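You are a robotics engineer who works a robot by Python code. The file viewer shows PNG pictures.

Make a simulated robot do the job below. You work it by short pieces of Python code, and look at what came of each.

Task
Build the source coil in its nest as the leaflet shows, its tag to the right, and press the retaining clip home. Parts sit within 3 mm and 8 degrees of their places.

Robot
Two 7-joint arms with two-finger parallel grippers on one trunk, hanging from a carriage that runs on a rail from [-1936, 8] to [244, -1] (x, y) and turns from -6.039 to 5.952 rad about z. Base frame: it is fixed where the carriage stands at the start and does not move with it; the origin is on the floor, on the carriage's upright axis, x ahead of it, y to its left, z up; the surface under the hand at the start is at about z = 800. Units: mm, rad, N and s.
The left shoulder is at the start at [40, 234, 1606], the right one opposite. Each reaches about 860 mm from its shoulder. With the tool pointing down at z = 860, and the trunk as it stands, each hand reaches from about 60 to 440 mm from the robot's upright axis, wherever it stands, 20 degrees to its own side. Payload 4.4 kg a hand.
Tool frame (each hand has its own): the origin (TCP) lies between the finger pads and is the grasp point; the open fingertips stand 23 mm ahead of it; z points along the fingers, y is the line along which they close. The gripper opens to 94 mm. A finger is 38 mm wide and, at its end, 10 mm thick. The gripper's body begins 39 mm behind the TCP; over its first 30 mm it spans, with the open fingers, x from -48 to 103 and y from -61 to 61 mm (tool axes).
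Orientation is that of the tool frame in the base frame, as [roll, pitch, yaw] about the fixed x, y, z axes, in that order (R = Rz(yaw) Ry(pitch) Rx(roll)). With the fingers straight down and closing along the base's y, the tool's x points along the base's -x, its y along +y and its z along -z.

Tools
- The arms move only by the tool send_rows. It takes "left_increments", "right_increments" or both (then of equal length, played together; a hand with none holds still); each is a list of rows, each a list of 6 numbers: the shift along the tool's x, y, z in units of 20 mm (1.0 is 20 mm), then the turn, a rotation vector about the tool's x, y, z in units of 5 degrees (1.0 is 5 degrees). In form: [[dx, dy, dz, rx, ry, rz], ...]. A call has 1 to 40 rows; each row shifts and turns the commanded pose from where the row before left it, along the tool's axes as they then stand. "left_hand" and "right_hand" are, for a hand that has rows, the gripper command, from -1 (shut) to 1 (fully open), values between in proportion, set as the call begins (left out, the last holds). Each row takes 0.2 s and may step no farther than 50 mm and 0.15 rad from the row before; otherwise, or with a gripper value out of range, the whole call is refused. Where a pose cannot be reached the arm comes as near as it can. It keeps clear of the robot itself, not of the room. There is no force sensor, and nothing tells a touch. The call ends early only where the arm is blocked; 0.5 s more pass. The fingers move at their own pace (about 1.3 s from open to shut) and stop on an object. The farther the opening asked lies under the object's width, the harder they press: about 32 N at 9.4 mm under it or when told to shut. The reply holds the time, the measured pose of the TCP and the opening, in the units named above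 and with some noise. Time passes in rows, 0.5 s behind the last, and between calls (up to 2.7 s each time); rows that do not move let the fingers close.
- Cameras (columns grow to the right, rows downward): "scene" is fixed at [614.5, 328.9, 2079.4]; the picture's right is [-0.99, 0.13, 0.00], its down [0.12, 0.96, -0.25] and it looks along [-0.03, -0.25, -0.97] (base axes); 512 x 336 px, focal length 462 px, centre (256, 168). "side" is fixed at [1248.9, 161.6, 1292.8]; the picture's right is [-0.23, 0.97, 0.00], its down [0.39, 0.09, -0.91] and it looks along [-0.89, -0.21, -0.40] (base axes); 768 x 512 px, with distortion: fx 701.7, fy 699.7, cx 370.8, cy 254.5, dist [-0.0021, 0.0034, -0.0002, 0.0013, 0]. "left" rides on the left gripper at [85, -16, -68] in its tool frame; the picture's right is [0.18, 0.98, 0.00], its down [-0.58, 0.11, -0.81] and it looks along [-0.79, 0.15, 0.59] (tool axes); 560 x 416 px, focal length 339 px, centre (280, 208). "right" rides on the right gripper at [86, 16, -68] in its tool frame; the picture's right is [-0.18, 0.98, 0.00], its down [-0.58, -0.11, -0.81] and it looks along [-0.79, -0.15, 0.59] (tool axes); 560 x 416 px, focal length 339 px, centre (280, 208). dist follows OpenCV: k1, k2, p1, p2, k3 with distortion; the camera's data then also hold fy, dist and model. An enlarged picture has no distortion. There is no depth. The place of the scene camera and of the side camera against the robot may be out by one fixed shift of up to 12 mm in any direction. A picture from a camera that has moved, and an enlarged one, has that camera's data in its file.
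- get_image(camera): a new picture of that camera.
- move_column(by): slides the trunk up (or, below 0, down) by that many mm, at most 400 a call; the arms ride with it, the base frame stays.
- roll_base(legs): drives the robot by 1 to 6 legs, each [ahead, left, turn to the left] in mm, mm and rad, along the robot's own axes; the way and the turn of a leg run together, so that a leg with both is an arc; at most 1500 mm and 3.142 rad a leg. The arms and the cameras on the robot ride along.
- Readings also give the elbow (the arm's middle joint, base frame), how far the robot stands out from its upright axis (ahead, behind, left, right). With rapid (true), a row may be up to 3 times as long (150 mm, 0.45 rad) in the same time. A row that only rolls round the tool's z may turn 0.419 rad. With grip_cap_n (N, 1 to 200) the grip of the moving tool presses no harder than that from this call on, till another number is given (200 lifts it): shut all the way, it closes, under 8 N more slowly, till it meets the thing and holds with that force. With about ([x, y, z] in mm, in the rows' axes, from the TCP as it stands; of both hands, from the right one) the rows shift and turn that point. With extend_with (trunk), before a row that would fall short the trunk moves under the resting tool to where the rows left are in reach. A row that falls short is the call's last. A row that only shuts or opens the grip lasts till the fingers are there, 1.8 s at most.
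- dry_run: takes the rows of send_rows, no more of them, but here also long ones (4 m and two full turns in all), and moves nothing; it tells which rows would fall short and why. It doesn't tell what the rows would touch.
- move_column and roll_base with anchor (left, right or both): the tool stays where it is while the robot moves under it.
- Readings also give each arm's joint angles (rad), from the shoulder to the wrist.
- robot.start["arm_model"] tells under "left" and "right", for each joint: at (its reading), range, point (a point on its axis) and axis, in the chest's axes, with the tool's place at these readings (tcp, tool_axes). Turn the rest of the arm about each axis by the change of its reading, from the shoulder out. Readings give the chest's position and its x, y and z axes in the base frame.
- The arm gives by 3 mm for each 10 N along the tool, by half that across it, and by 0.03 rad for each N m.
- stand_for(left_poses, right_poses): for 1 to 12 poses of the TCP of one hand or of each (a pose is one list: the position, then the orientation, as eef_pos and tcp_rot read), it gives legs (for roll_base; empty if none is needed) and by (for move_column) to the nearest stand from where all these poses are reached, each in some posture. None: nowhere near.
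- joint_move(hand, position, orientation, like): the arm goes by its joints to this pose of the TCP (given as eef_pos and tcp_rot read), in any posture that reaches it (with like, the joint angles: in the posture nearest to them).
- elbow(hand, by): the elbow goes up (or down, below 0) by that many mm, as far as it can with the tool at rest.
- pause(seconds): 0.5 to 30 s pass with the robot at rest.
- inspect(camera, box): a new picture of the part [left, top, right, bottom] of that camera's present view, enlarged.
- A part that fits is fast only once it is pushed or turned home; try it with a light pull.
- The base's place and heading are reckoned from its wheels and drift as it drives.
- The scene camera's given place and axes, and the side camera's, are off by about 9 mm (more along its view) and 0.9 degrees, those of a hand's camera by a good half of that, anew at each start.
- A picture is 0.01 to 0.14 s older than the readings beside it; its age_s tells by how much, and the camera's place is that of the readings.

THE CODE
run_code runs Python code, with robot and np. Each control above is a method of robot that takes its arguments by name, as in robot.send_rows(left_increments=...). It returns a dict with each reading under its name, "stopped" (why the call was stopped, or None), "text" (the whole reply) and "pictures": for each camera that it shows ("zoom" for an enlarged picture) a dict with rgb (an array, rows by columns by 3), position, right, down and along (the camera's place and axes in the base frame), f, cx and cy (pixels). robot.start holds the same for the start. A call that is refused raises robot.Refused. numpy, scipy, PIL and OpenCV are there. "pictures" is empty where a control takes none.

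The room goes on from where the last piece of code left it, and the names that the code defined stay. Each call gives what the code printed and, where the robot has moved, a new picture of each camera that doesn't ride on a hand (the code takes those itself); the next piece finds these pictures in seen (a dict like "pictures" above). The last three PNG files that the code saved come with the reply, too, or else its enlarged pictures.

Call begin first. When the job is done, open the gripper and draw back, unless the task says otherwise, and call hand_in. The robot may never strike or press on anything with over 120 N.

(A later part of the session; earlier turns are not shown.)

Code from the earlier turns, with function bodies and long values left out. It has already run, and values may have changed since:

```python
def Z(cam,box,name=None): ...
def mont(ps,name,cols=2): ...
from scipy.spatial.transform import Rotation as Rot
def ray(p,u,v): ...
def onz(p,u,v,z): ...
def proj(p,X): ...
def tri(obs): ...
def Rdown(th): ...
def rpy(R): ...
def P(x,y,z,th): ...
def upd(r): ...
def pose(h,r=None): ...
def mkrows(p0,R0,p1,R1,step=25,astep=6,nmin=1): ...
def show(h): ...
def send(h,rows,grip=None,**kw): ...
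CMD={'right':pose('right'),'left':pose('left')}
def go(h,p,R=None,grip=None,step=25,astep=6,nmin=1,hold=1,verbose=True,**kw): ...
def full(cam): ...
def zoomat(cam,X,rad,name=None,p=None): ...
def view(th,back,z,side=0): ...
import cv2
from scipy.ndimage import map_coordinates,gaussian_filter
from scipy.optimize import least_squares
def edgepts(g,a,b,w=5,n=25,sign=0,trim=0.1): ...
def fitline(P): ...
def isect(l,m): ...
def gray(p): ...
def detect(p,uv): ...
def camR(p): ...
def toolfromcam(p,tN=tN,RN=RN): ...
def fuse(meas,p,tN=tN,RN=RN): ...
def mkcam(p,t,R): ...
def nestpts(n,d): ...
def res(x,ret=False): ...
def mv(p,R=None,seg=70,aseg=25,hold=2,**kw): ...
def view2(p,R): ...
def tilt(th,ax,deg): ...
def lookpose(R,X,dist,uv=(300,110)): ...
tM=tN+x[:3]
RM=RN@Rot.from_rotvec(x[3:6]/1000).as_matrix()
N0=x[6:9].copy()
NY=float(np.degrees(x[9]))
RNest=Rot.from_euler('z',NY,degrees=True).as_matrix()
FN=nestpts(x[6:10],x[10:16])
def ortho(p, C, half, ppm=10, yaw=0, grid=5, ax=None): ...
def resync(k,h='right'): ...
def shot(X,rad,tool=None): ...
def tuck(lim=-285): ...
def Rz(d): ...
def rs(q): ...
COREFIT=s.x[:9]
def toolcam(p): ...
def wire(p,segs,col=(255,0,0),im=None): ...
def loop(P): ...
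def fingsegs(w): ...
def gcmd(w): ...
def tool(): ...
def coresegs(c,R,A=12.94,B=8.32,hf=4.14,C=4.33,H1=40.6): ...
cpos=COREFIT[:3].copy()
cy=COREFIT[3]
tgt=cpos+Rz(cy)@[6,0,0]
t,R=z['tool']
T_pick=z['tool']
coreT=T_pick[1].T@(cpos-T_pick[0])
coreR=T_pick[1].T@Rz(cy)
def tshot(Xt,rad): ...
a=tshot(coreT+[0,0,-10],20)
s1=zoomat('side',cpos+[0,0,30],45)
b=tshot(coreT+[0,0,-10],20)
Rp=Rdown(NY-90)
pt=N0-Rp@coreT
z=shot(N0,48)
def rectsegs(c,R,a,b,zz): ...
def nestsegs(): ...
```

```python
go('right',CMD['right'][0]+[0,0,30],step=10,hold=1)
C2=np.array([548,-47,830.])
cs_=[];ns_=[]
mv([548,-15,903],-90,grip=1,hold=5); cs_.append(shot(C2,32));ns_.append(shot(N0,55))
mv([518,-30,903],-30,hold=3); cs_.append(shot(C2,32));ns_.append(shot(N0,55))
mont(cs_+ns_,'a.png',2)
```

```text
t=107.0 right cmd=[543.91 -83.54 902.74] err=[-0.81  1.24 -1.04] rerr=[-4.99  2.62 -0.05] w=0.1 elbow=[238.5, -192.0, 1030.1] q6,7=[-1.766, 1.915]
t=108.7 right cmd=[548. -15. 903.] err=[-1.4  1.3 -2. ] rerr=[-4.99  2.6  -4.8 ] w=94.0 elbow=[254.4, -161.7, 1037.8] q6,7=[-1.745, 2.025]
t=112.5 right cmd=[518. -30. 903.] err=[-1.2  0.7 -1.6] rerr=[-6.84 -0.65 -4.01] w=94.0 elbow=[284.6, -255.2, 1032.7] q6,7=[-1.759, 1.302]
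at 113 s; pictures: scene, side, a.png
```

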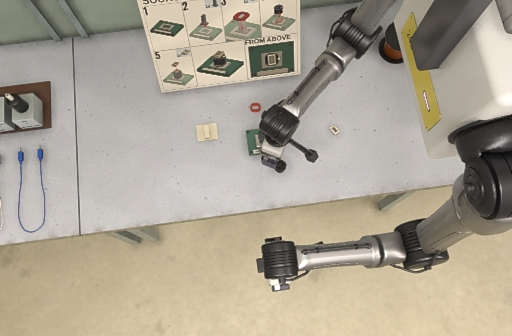

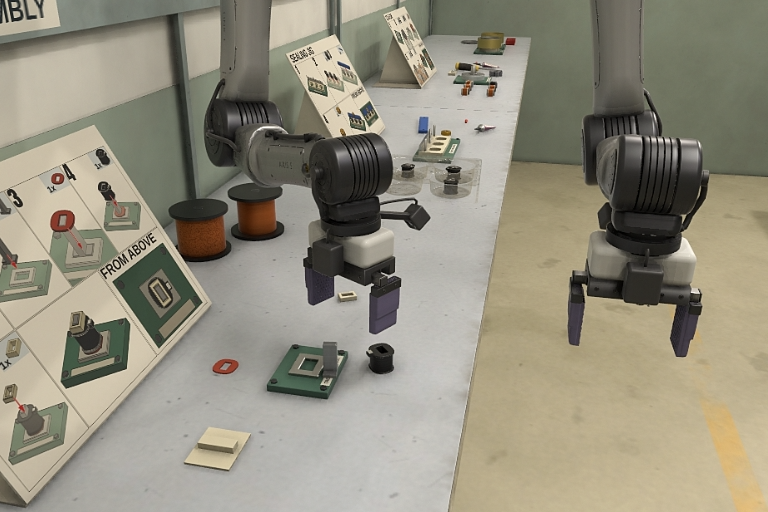

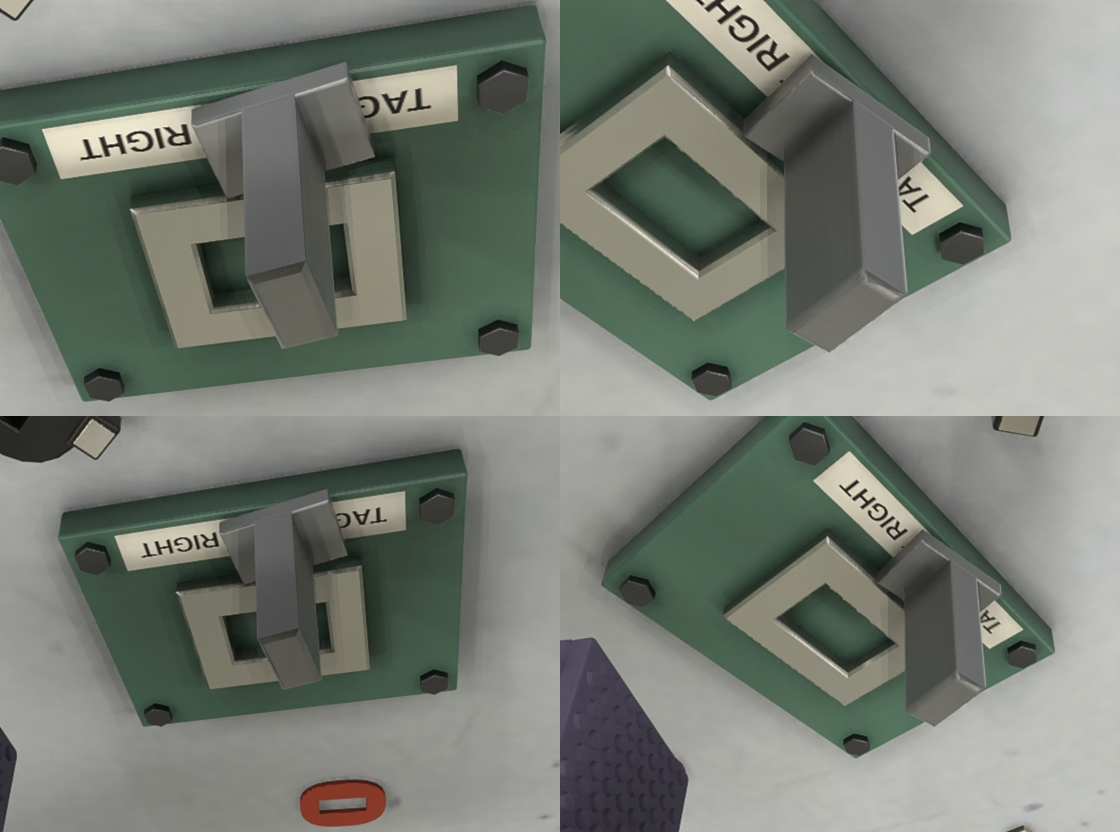

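```python
def bolts(p,uv):
    rgb=p['rgb'].astype(float);H,W=rgb.shape[:2]
    gs=cv2.GaussianBlur(rgb,(0,0),1)
    gr=(gs[...,1]-(gs[...,0]+gs[...,2])/2)/(gs.mean(2)+25)
    m=((gr<0.085)&(gs.mean(2)<112)).astype(np.uint8)
    m=cv2.morphologyEx(m,cv2.MORPH_CLOSE,np.ones((3,3),np.uint8))
    m=cv2.morphologyEx(m,cv2.MORPH_OPEN,cv2.getStructuringElement(cv2.MORPH_ELLIPSE,(11,11)))
    n,lab,st,ce=cv2.connectedComponentsWithStats(m)
    out=np.full((4,2),np.nan)
    for i in range(4):
        d=np.linalg.norm(ce-uv[i],axis=1);d[0]=1e9;k=np.argmin(d)
        x_,y_,w,h,a=st[k]
        rpx=4.6*p['f']/((FN[4+i]-p['position'])@p['along'])
        if d[k]<1.0*rpx and x_>0 and y_>0 and x_+w<W and y_+h<H and a<np.pi*rpx**2*1.25 and a>np.pi*rpx**2*0.45: out[i]=ce[k]+.5
    return out
def labelpts(p,w):
    rgb=p['rgb'].astype(float);g=rgb[...,0];H,W=g.shape;out=[]
    for i in range(4):
        A,B=FN[i],FN[(i+1)%4];n=40 if np.linalg.norm(A-B)>30 else 10
        a,b=proj(p,np.array([A,B]));t=(b-a)/np.linalg.norm(b-a);nn=np.array([-t[1],t[0]])
        if nn@(proj(p,FN[:4].mean(0))-a)<0: nn=-nn
        ss=np.arange(-w,w+.01,.25)
        for f in np.linspace(.12,.88,n) if n==10 else np.linspace(.03,.97,n):
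            c=proj(p,A+(B-A)*f);q=c+ss[:,None]*nn
            if q.min()<4 or q[:,0].max()>W-5 or q[:,1].max()>H-5: continue
            v=map_coordinates(g,[q[:,1]-.5,q[:,0]-.5],order=1);d=np.gradient(gaussian_filter(v,3))
            # first strong rising edge from outside
            k=np.argmax(d)
            if not 0<k<len(ss)-1: continue
            e=c+(ss[k]+.125*(d[k-1]-d[k+1])/(d[k-1]-2*d[k]+d[k+1]))*nn
            ci=rgb[int((e+2.5*nn)[1]),int((e+2.5*nn)[0])];co=rgb[int((e-2.5*nn)[1]),int((e-2.5*nn)[0])]
            if ci[0]-ci[2]>10 and ci[0]>130 and co[1]-co[0]>8 and ci[0]-co[0]>60: out.append((i,e))
    return out
def pnp(z,verbose=True,tool0=None,Ms=None):
    t0,R0=tool0 or z['tool'];tm,Rm=Ms or (tM,RM)
    def cam(e):
        t=t0+e[:3];R=Rot.from_rotvec(e[3:]/1000).as_matrix()@R0
        return mkcam(z,t+R@tm,R@Rm),t,R
    e=np.zeros(6)
    for w in(10,4):
        c=cam(e)[0];bu=bolts(c,proj(c,FN[4:]));lp=labelpts(c,w)
        def r(e):
            c=cam(e)[0];uv=proj(c,FN);o=[]
            for i,pt_ in lp:
                a,b=uv[i],uv[(i+1)%4];t=(b-a)/np.linalg.norm(b-a);o.append((t[0]*(pt_-a)[1]-t[1]*(pt_-a)[0])/.8)
            return np.r_[o,np.nan_to_num(uv[4:]-bu).ravel()/.6,e[:3]/.6,e[3:]/2.]
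        s=least_squares(r,e,loss='soft_l1',f_scale=1.5);e=s.x
    c,t,R=cam(e);c['tool']=(t,R)
    if verbose: print('pnp n',[sum(1 for l in lp if l[0]==i) for i in range(4)],'bolts',(proj(c,FN[4:])-bu).ravel(),'corr',e,'rms',np.std(s.fun).round(2))
    return c
def recam(z,c):
    q=mkcam(z,c['position'],np.array([c['right'],c['down'],c['along']]).T);q['tool']=c['tool'];return q
ns_=[pnp(n) for n in ns_];cs_=[recam(c,n) for c,n in zip(cs_,ns_)]
# model: x = post's long side; yaw about -80: +x model points to -y (far in view 0), +y model to +x
obs=[(0,-1,1,'fb',346,63),(0,-1,1,'ft',348,77),(0,-1,-1,'fb',193,111),(0,-1,-1,'ft',193,126),(0,1,1,'ft',374,157),(0,1,-1,'ft',226,200),(0,-1,-1,'pc',248,274),(0,-1,1,'pc',305,260),(0,1,-1,'pc',281,349),(0,1,1,'pc',337,335),
(1,-1,-1,'fb',252,54),(1,1,-1,'ft',185,137),(1,-1,1,'ft',370,152),(1,-1,-1,'pc',303,269),(1,-1,1,'pc',347,293),(1,1,-1,'pc',227,329),(1,1,1,'pc',269,352)]
def rs2(q):
    o=[];A,B,hf,C,H1=COREFIT[4:9]
    R=Rot.from_euler('xyz',q[3:6],degrees=True).as_matrix()
    for i,sx,sy,k,u,v in obs:
        L={'ft':[sx*B,sy*A,hf],'fb':[sx*B,sy*A,0],'pc':[sx*B,sy*C,H1]}[k]
        o+=list(proj(cs_[i],R@L+q[:3])-[u,v])
    return np.array(o)
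s=least_squares(rs2,[548,-47,810,0,0,-80]);print(s.x,np.std(s.fun))
cpos=s.x[:3].copy();cy=s.x[5]
mont([wire(c,coresegs(cpos,Rz(cy))+nestsegs()) for c in cs_],'a.png')
```

```text
pnp n [10, 24, 10, 16] bolts [-0.42 -0.3  -0.59 -0.07  0.26 -0.42  0.16 -0.28] corr [ 0.61 -0.01  0.39  0.84 -0.49 -0.3 ] rms 0.26
pnp n [10, 22, 10, 16] bolts [ 0.44  0.11  0.08 -0.17  0.27  0.02 -0.01  0.11] corr [ 0.42 -0.01  0.08 -0.21 -0.7   1.57] rms 0.19
[549.67 -48.14 809.81  -0.02  -0.65 -80.35] 1.1510147424813542
at 113 s; pictures: a.png
```

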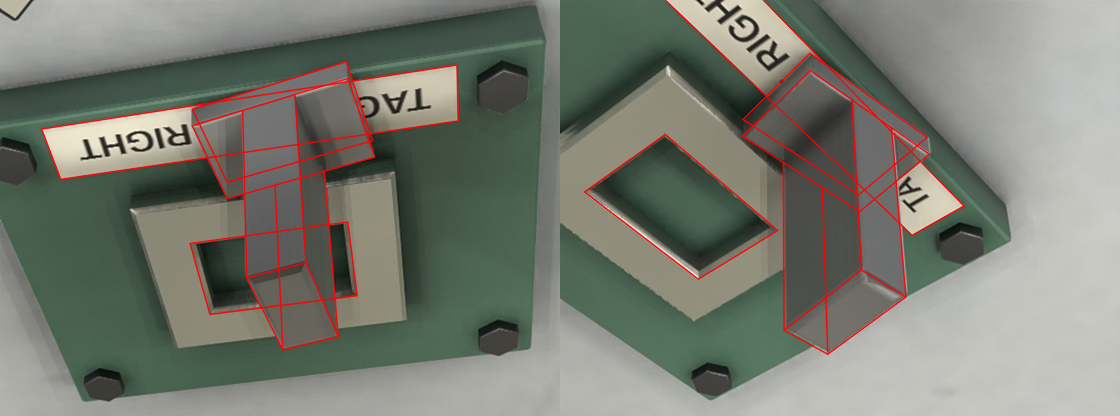

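```python
def syncto(t,R,rot=True):
    p,Rc=CMD['right'];print('sync',t-p,Rot.from_matrix(R@Rc.T).as_rotvec()*1000);CMD['right']=(t.copy(),R.copy() if rot else Rc)
syncto(*ns_[1]['tool'])
tgt=cpos+Rz(cy)@[4,0,0]
mv([tgt[0],tgt[1]+20,895],cy,grip=gcmd(40),hold=3)
z=pnp(shot(N0,55));syncto(*z['tool'])
go('right',[tgt[0],tgt[1],880],cy,hold=1)
go('right',[tgt[0],tgt[1],849],cy,hold=3,step=10)
z=shot(cpos+[0,0,15],30)
t,R=z['tool'];print(t,R.T@(cpos-t))
mont([wire(z,coresegs(cpos,Rz(cy))+nestsegs()),zoomat('side',cpos+[0,0,30],45)],'a.png')
```

```text
sync [-0.27  0.8  -2.19] [-6.53 -0.61 -1.17]
t=116.0 right cmd=[550.34 -32.09 895.  ] err=[ 0.56 -1.51  2.  ] rerr=[ 5.03  0.25 -2.14] w=40.0 elbow=[264.9, -187.7, 1031.3] q6,7=[-1.74, 1.881]
pnp n [10, 24, 10, 23] bolts [  nan   nan -0.45  0.08  0.39 -0.1    nan   nan] corr [0.01 0.46 0.38 0.37 0.29 0.33] rms 0.18
sync [ 0.43 -0.59  1.5 ] [ 5.34  1.06 -1.76]
t=116.8 right cmd=[550.34 -52.09 880.  ] err=[-0.44 -0.61 -1.6 ] rerr=[ 4.83  1.42 -0.14] w=40.0 elbow=[256.2, -198.4, 1032.0] q6,7=[-1.691, 1.857]
t=118.2 right cmd=[550.34 -52.09 849.  ] err=[-0.14  0.19  0.2 ] rerr=[-5.36  1.72 -0.14] w=40.0 elbow=[260.4, -196.7, 1037.5] q6,7=[-1.602, 1.859]
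[551.34 -51.77 848.18] [ 3.99 -0.91 38.35]
at 118 s; pictures: scene, side, a.png
```

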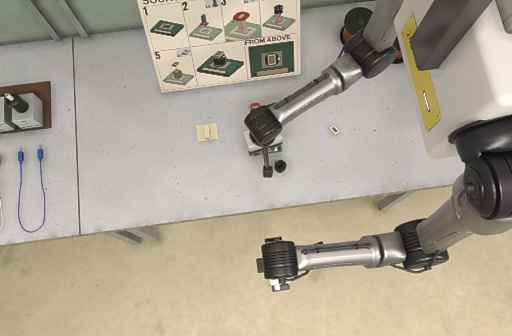

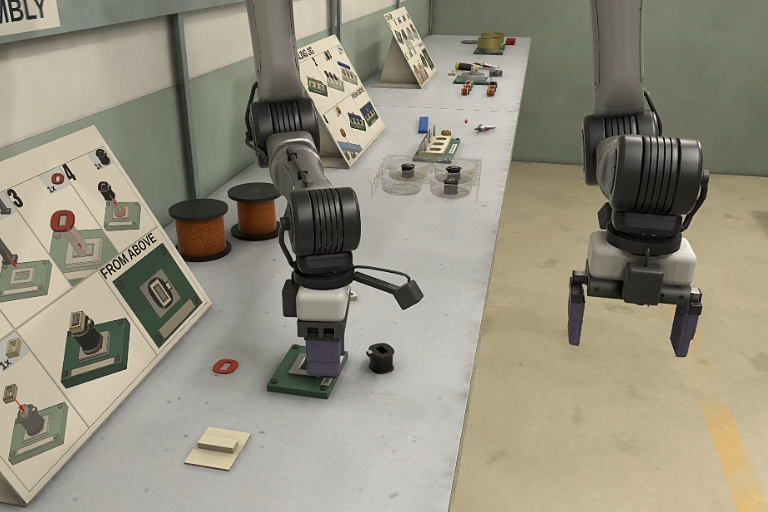

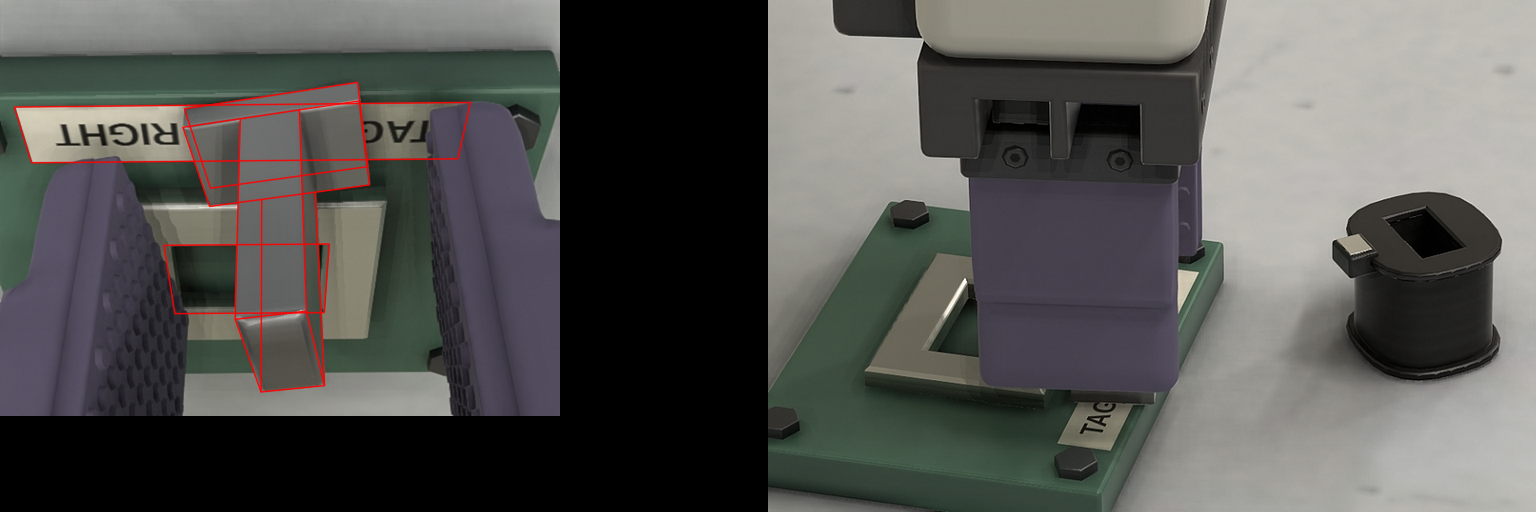

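```python
def rel(d,**kw):
    return go('right',CMD['right'][0]+np.array(d,float),**kw)
z=pnp(shot(N0+[0,10,0],55));t,R=z['tool'];ct=R.T@(cpos-t);print(ct)
rel(R[:,1]*ct[1],hold=2)
z=pnp(shot(N0+[0,10,0],55));t,R=z['tool'];ct=R.T@(cpos-t);print(ct)
rel([0,0,0],grip=-1,hold=7)
z=pnp(shot(N0+[0,10,0],55));t,R=z['tool'];coreT=R.T@(cpos-t);coreR=R.T@Rz(cy);print(coreT)
a=tshot(coreT+[0,0,-12],20)
rel([0,0,12],step=4,hold=2)
b=tshot(coreT+[0,0,-12],20)
mont([wire(a,coresegs(coreT,coreR)),wire(b,coresegs(coreT,coreR))],'a.png')
```

```text
pnp n [10, 15, 0, 9] bolts [  nan   nan -0.54  0.14   nan   nan   nan   nan] corr [-0.12  0.04  0.1   0.07  0.06 -0.13] rms 0.16
[ 3.93 -0.8  38.45]
t=118.9 right cmd=[549.55 -52.22 849.  ] err=[-0.65  0.12 -0.8 ] rerr=[-5.36  1.72 -0.14] w=40.0 elbow=[260.6, -200.0, 1033.1] q6,7=[-1.602, 1.861]
pnp n [10, 15, 0, 9] bolts [  nan   nan -0.49  0.23   nan   nan   nan   nan] corr [ 0.43  0.37 -0.36  0.18 -0.05  0.11] rms 0.23
[ 3.68  0.48 38.22]
t=121.5 right cmd=[549.55 -52.22 849.  ] err=[-0.55  0.12 -0.8 ] rerr=[-5.36  1.72 -0.14] w=8.2 elbow=[258.2, -197.8, 1034.7] q6,7=[-1.602, 1.861]
pnp n [10, 22, 10, 17] bolts [-0.18 -0.23 -0.48  0.27  0.24  0.18   nan   nan] corr [ 0.68  0.5  -0.1   0.72  0.04  0.07] rms 0.24
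[ 3.64  0.12 38.48]
t=122.6 right cmd=[549.55 -52.22 861.  ] err=[ 0.25 -0.78 -0.2 ] rerr=[-5.36  1.72 -0.14] w=8.2 elbow=[259.6, -199.8, 1029.1] q6,7=[-1.639, 1.871]
at 123 s; pictures: scene, side, a.png
```

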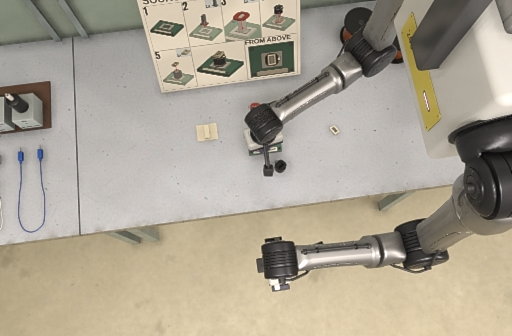

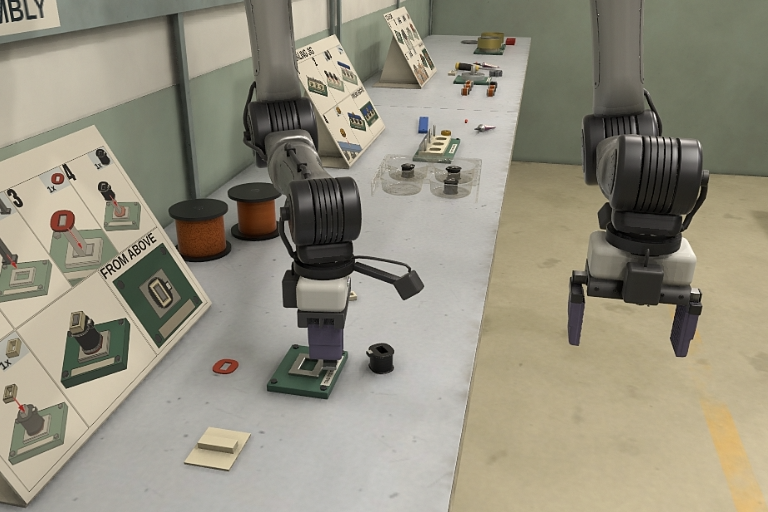

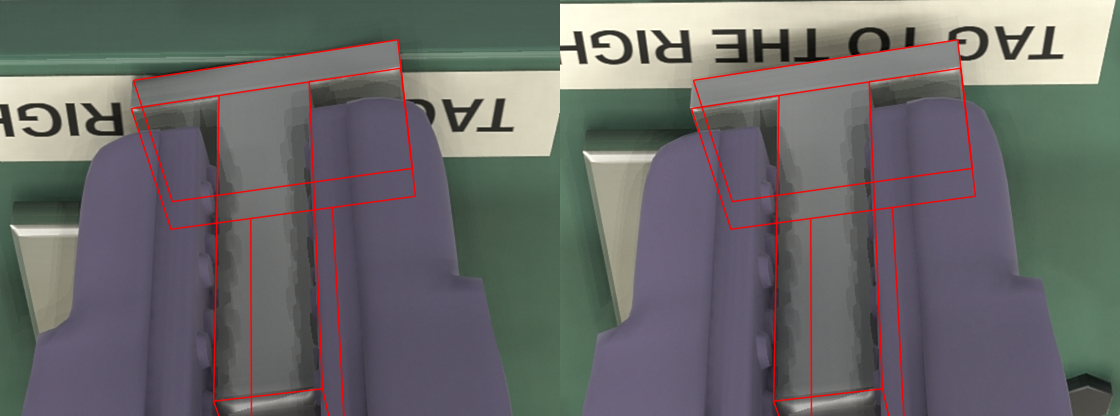

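```python
coreT[1]=0.03
def where(objT,objR,rad=55,off=(0,5,0)):
    z=pnp(shot(N0+np.array(off),rad),verbose=False);t,R=z['tool']
    return z,t+R@objT,R@objR
def align(objT,objR,tgt,Rt,gain=1.,rot=True,hold=2,move=True):
    z,c,Ro=where(objT,objR)
    rv=Rot.from_matrix(Rt@Ro.T).as_rotvec()
    print('obj-N0',c-N0,'rot err deg',np.degrees(-rv))
    if move:
        D=Rot.from_rotvec(rv*gain*rot).as_matrix()
        p,R=CMD['right']
        go('right',p+gain*(tgt-c)+(R@objT-D@R@objT),D@R,step=8,astep=4,hold=hold,verbose=False)
    return z,c,Ro
Rt=Rz(NY-90)
align(coreT,coreR,N0+[0,0,11],Rt)
align(coreT,coreR,N0+[0,0,7],Rt)
z,c,Ro=align(coreT,coreR,N0+[0,0,7],Rt,move=False)
zz=recam(Z('right',[220,20,380,140]),z)
mont([wire(zz,coresegs(c,Ro)+nestsegs()),zz,zoomat('side',N0+[0,0,15],40)],'a.png')
```

```text
obj-N0 [ 5.39 29.22 11.49] rot err deg [-0.03 -0.02  9.95]
obj-N0 [-0.68  0.3  11.5 ] rot err deg [0.12 0.01 0.28]
obj-N0 [ 0.42 -0.18  7.14] rot err deg [ 0.13  0.   -0.19]
at 125 s; pictures: scene, side, a.png
```

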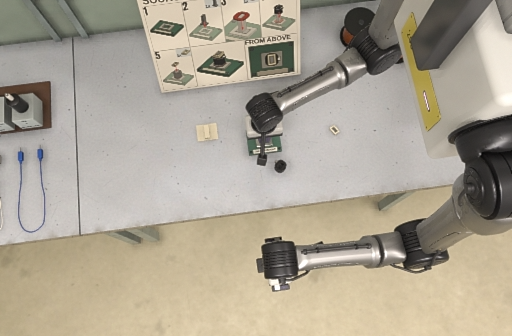

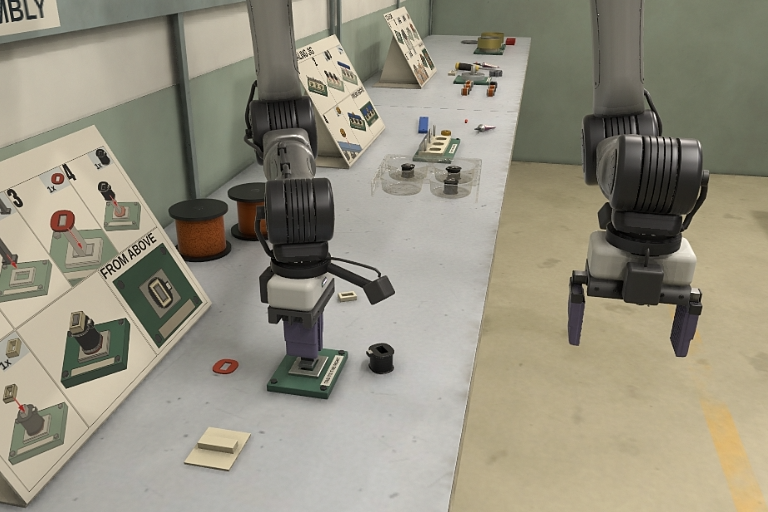

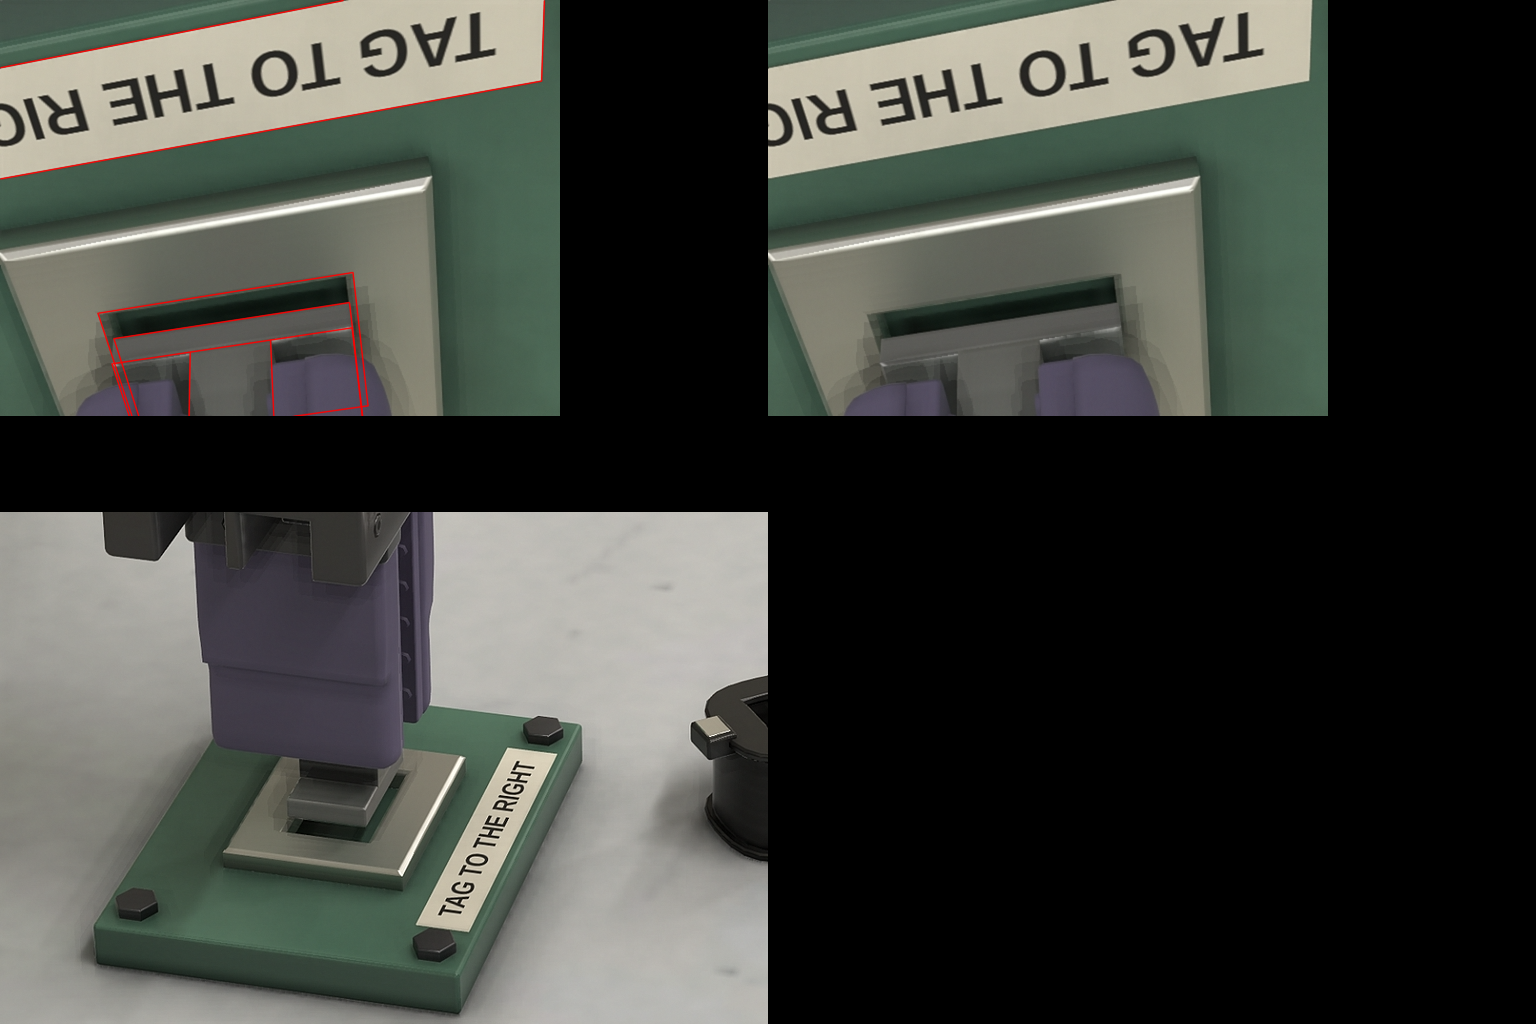

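```python
align(coreT,coreR,N0+[0,0,4.8],Rt,gain=0.8)
z,c,Ro=align(coreT,coreR,N0,Rt,move=False)
rel([-(c-N0)[0]*.7,-(c-N0)[1]*.7,-2.5],hold=2,verbose=False)
z,c,Ro=align(coreT,coreR,N0,Rt,move=False)
rel([0,0,-(c-N0)[2]-0.5],nmin=3,hold=2,verbose=False)
z,c,Ro=align(coreT,coreR,N0,Rt,move=False)
zz=recam(Z('right',[220,40,380,160]),z)
mont([wire(zz,coresegs(c,Ro)+nestsegs()),zz,zoomat('side',N0+[0,0,15],40)],'a.png')
```

```text
obj-N0 [ 0.41 -0.18  7.15] rot err deg [ 0.12  0.01 -0.19]
obj-N0 [ 0.38 -0.31  4.86] rot err deg [ 0.14  0.03 -0.19]
obj-N0 [-0.5  -0.07  2.94] rot err deg [ 0.12  0.04 -0.19]
obj-N0 [ 0.25 -0.31 -0.  ] rot err deg [ 0.1   0.06 -0.17]
at 127 s; pictures: scene, side, a.png
```

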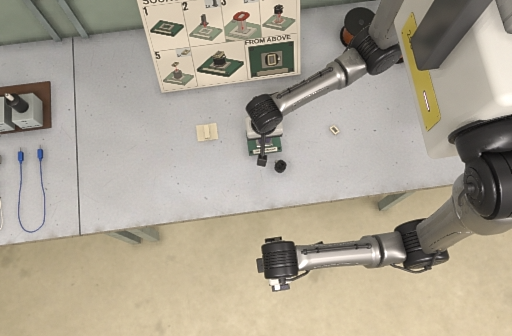

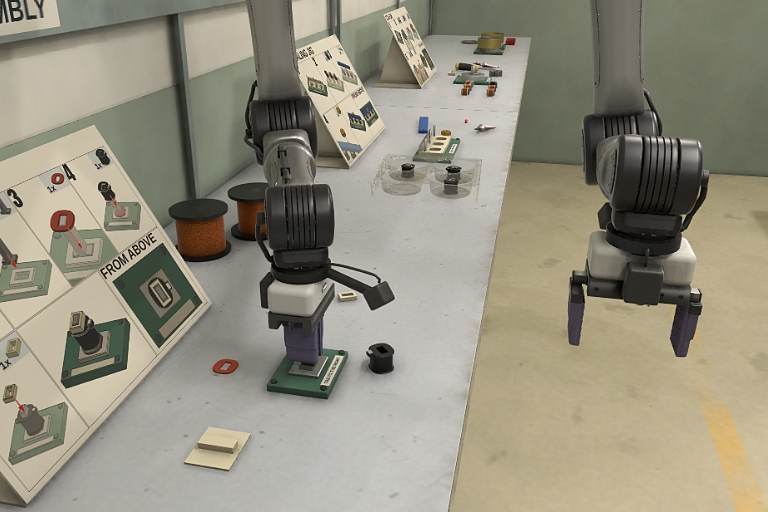

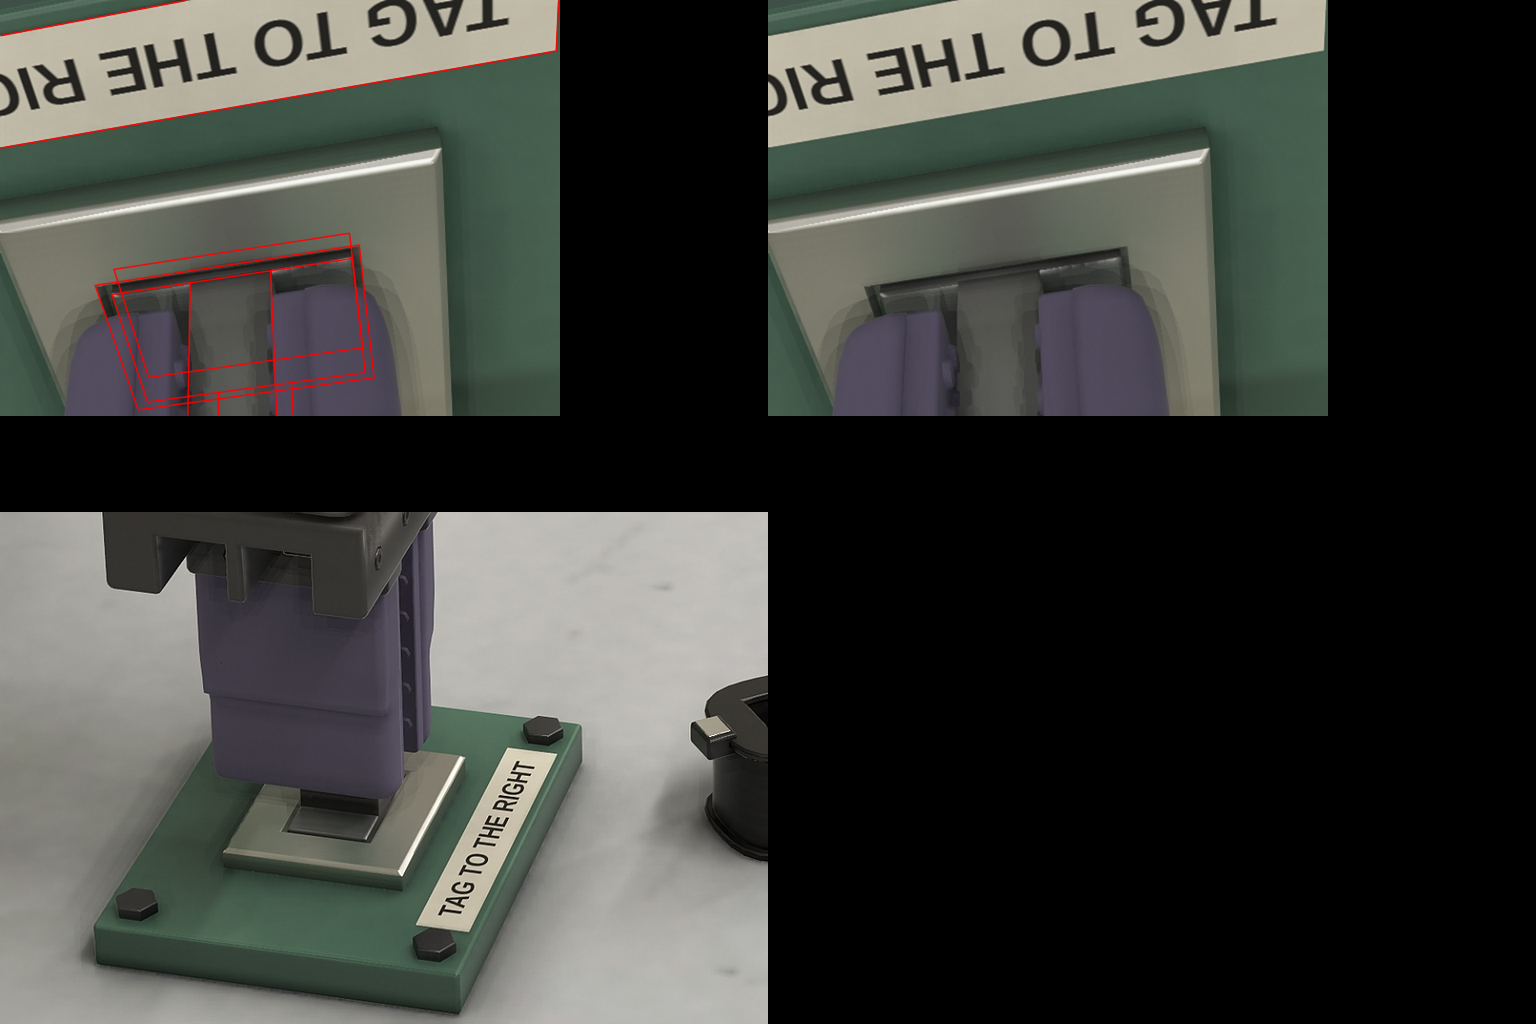

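```python
rel([0,0,-1.5],nmin=2,hold=2,verbose=False)
z,c,Ro=align(coreT,coreR,N0,Rt,move=False)
rel([0,0,1.2],hold=1,verbose=False)
rel([0,0,0],grip=gcmd(40),hold=5)
rel([0,0,45],step=12,hold=1)
mv([544,-45,900],-90,grip=1,hold=4)
n0=pnp(shot(N0+[0,5,0],52));c0_=recam(shot(N0+[0,0,20],28),n0)
mv([505,-75,900],-10,hold=3)
n1=pnp(shot(N0+[0,0,0],52));c1_=recam(shot(N0+[0,0,20],28),n1)
mont([wire(c,coresegs(N0,Rt)) for c in(c0_,c1_)]+[c0_,c1_],'a.png')
zoomat('side',N0+[0,0,15],40,'b.png');
```

```text
obj-N0 [ 0.28 -0.29 -0.04] rot err deg [ 0.12 -0.03 -0.15]
t=130.7 right cmd=[543.61 -81.3  847.91] err=[ 1.09  1.1  -0.21] rerr=[-0.72  2.64 -1.29] w=40.6 elbow=[239.5, -205.9, 1031.5] q6,7=[-1.606, 1.96]
t=132.0 right cmd=[543.61 -81.3  892.91] err=[-0.31  0.7  -0.51] rerr=[-0.72  2.64 -1.29] w=40.6 elbow=[242.5, -203.8, 1031.3] q6,7=[-1.742, 1.962]
t=133.3 right cmd=[544. -45. 900.] err=[-0.3  1.9 -1.1] rerr=[-3.    3.59  0.2 ] w=93.7 elbow=[246.7, -179.6, 1030.0] q6,7=[-1.751, 1.991]
pnp n [10, 40, 10, 40] bolts [-0.31 -0.39 -0.39  0.36  0.09 -0.09  0.02 -0.09] corr [-0.12  0.2  -0.11  0.89  0.56  0.25] rms 0.16
t=138.6 right cmd=[505. -75. 900.] err=[0.6 0.9 0.2] rerr=[-1.39  1.26 -2.06] w=93.7 elbow=[284.2, -312.2, 1042.0] q6,7=[-1.726, 1.021]
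pnp n [10, 40, 10, 40] bolts [ 0.1   0.1    nan   nan -0.06  0.09  0.07 -0.05] corr [ 0.04 -0.    0.19 -0.01 -0.63  0.9 ] rms 0.1
at 139 s; pictures: scene, side, a.png, b.png
```

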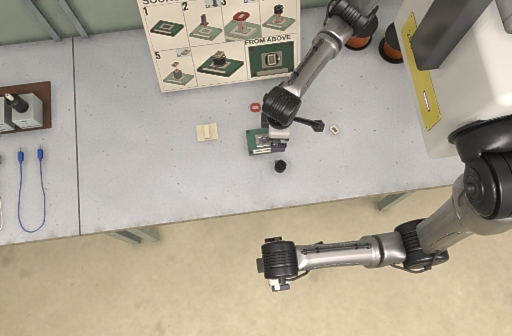

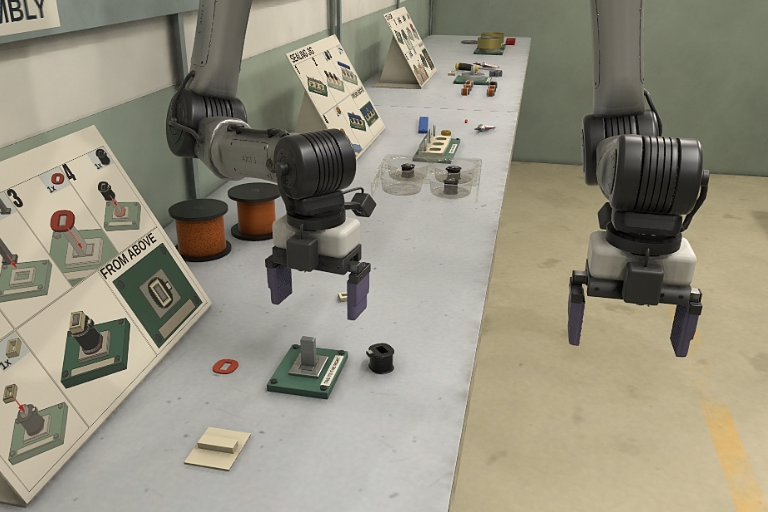

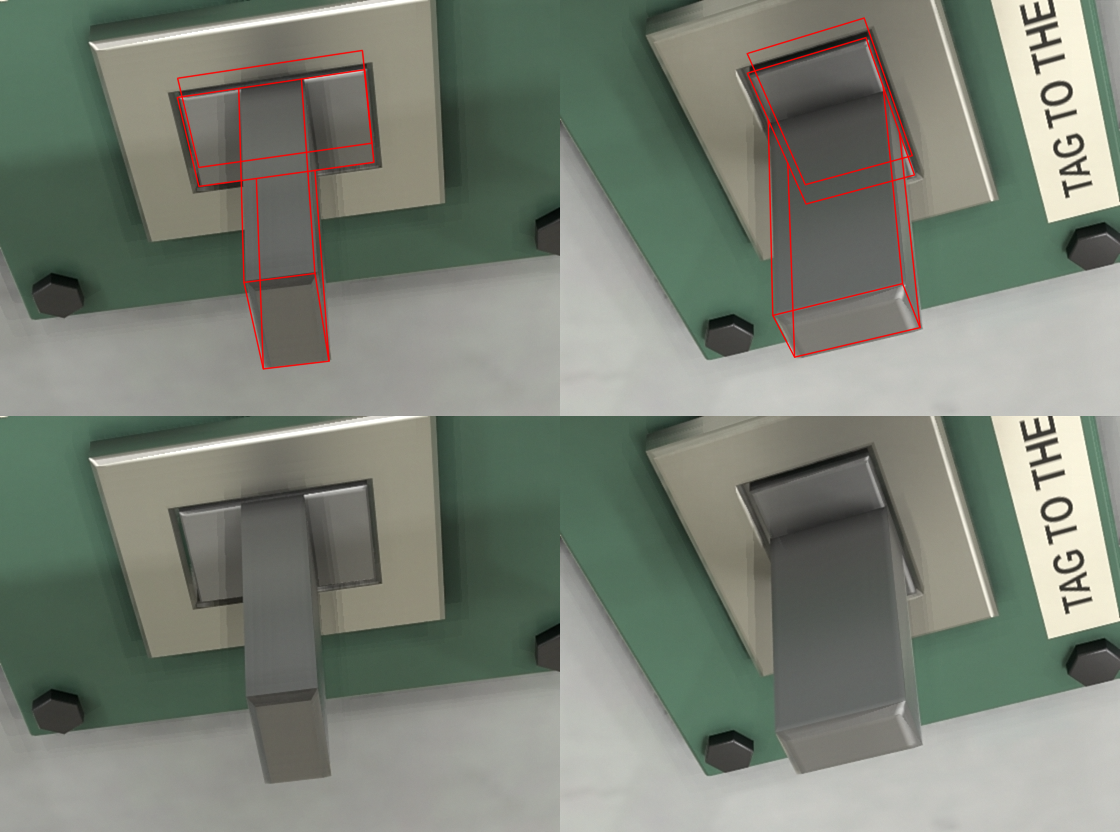

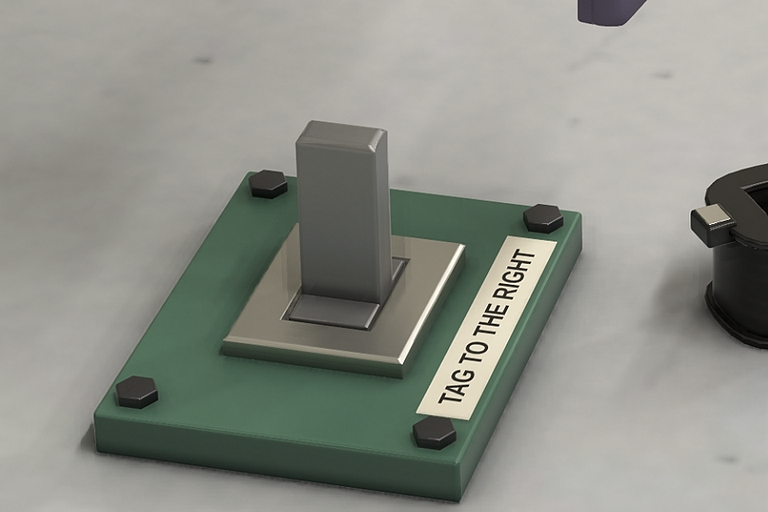

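```python
CORE0=N0+[0.25,-0.05,0]
tuck()
W0=np.array([553,-186,801.])
ws=[]
mv([520,-140,895],-30,hold=1,seg=40)
mv([520,-165,865],-30,hold=3,seg=40); ws.append(shot(W0,24))
mv([545,-155,885],-60,hold=1,seg=40)
mv([553,-150,885],-90,hold=3,seg=40); ws.append(shot(W0,24))
mont(ws+[ortho(w,W0,(22,20),10) for w in ws],'a.png')
```

```text
tuck [284.2, -312.2, 1042.0] -> [257.0, -286.1, 1035.5] None
  tuck [257.0, -286.1, 1035.5] -> [247.1, -271.0, 1032.6] None
t=141.6 right cmd=[ 520. -140.  895.] err=[-0.5  0.4 -1.3] rerr=[1.51 1.44 4.01] w=93.7 elbow=[229.1, -287.0, 1032.3] q6,7=[-1.738, 0.995]
  tuck [229.1, -287.0, 1032.3] -> [229.1, -287.0, 1032.3] None
t=143.2 right cmd=[ 520. -165.  865.] err=[0.4 0.4 0.1] rerr=[ 2.24 -1.3  -1.99] w=93.7 elbow=[222.3, -300.3, 1035.2] q6,7=[-1.641, 0.965]
  tuck [222.3, -300.3, 1035.2] -> [215.3, -288.6, 1034.4] None
t=145.8 right cmd=[ 545. -155.  885.] err=[1.2 0.1 0.6] rerr=[-2.16  1.75 -2.4 ] w=93.7 elbow=[228.7, -225.4, 1031.5] q6,7=[-1.723, 1.267]
t=148.1 right cmd=[ 553. -150.  885.] err=[ 1.  -0.2  0.7] rerr=[-1.   -1.59  1.2 ] w=93.7 elbow=[225.4, -170.2, 1034.7] q6,7=[-1.702, 1.616]
at 148 s; pictures: scene, side, a.png
```

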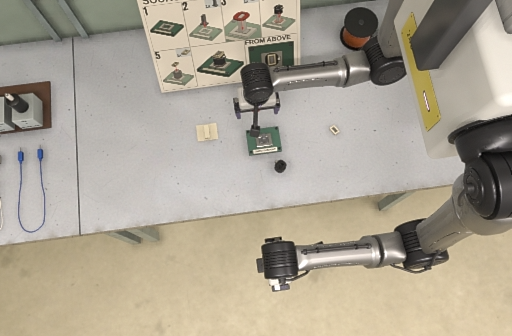

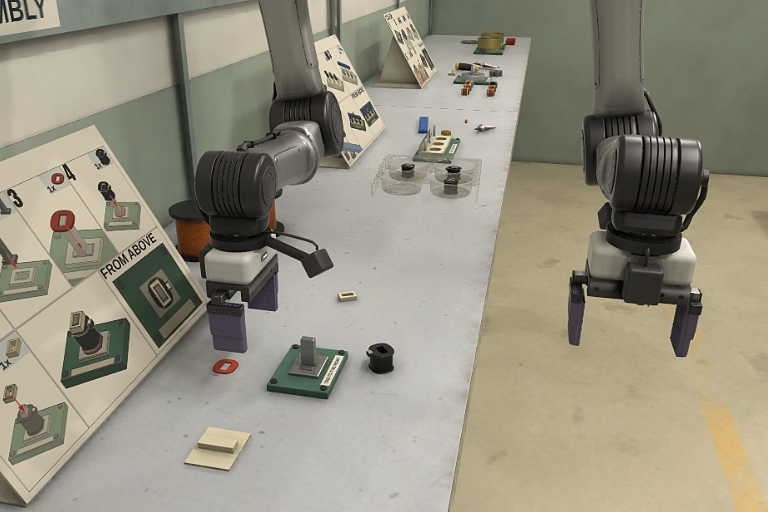

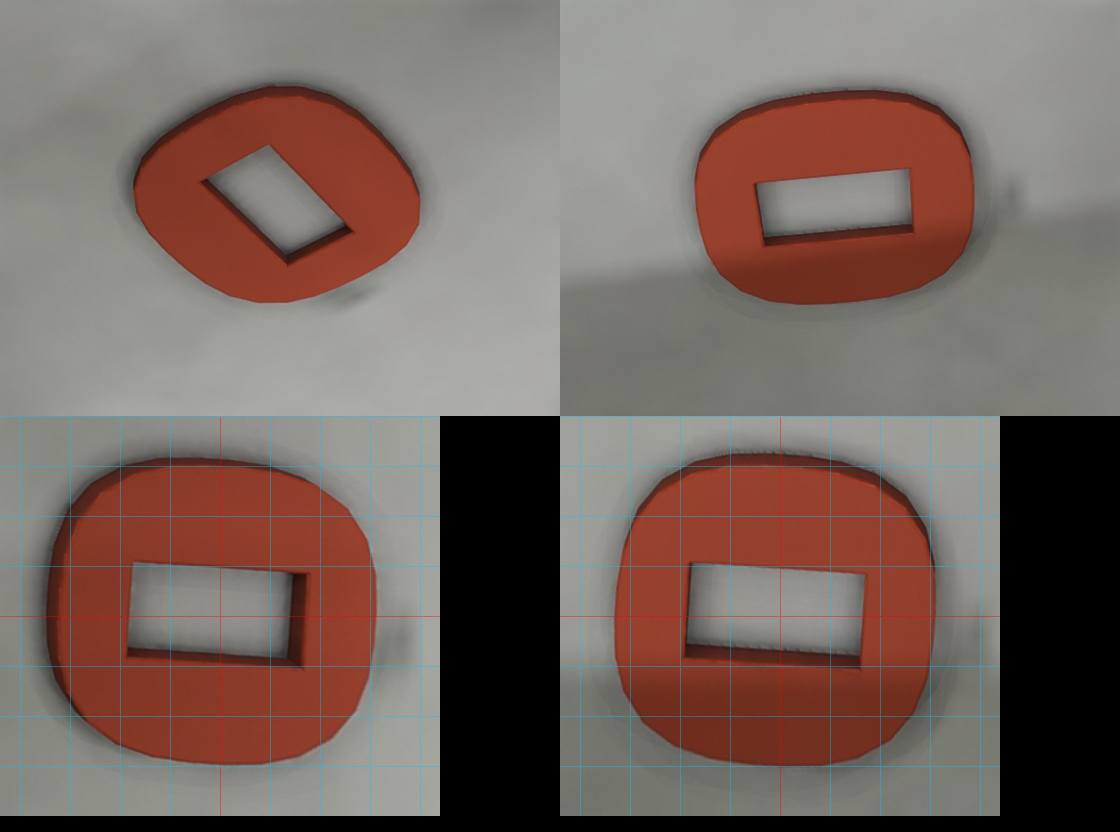

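```python
def rectP(a,b,zz=0): return np.array([[-a,-b,zz],[a,-b,zz],[a,b,zz],[-a,b,zz]],float)
obs=[(0,3,269,144),(0,0,200,182),(0,1,287,266),(0,2,355,232),(1,3,194,183),(1,2,350,168),(1,1,354,233),(1,0,203,247)]
def rw(q):
    o=[]
    for i,k,u,v in obs: o+=list(proj(ws[i],Rz(q[3])@rectP(q[4],q[5])[k]+q[:3])-[u,v])
    return np.array(o)
s=least_squares(rw,[553,-186,801,-4,8.8,4.7]);print(s.x,np.std(s.fun))
WP=s.x[:3].copy();WY=s.x[3];WA,WB=s.x[4:6]
mv([553,-170,880],-60,hold=0,seg=40,grip=gcmd(52))
mv([554,-186,865],WY,hold=2,seg=40)
tuck()
tgt=WP+Rz(WY)@[2,0,0]
go('right',[tgt[0],tgt[1],840],WY,step=10,hold=2)
syncto(*tool(),rot=False)
go('right',[tgt[0],tgt[1],826.5],WY,step=5,hold=3)
z=shot(WP,24);t,R=z['tool'];print(t,R.T@(WP-t))
mont([wire(z,rectsegs(WP,Rz(WY),WA,WB,0)),zoomat('side',WP+[0,0,15],40)],'a.png')
```

```text
[ 552.5  -185.68  801.34   -3.9     8.83    4.8 ] 0.35412289063155133
t=150.4 right cmd=[ 553. -170.  880.] err=[-0.1  1.  -0.1] rerr=[-3.16 -2.52  2.61] w=52.4 elbow=[233.4, -226.8, 1029.1] q6,7=[-1.7, 1.229]
  tuck [246.0, -294.3, 1036.3] -> [239.8, -270.8, 1029.9] None
t=154.7 right cmd=[ 554. -186.  865.] err=[ 0.5  1.4 -1.3] rerr=[-3.79 -2.75 -0.47] w=52.4 elbow=[249.6, -304.4, 1034.1] q6,7=[-1.634, 0.456]
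  tuck [249.6, -304.4, 1034.1] -> [241.8, -288.9, 1031.9] None
t=156.5 right cmd=[ 554.5  -185.82  840.  ] err=[ 1.6   1.02 -2.3 ] rerr=[-1.8  -2.88 -3.46] w=52.4 elbow=[245.4, -288.1, 1032.3] q6,7=[-1.564, 0.405]
sync [ 1.34  0.58 -2.08] [-2.39 -2.66 -3.  ]
t=157.8 right cmd=[ 554.5  -185.82  826.5 ] err=[ 0.   -0.38  3.  ] rerr=[-1.8  -2.88 -3.46] w=52.4 elbow=[245.4, -288.1, 1032.3] q6,7=[-1.532, 0.401]
[ 554.05 -186.65  829.03] [ 1.72  0.92 27.68]
at 158 s; pictures: scene, side, a.png
```

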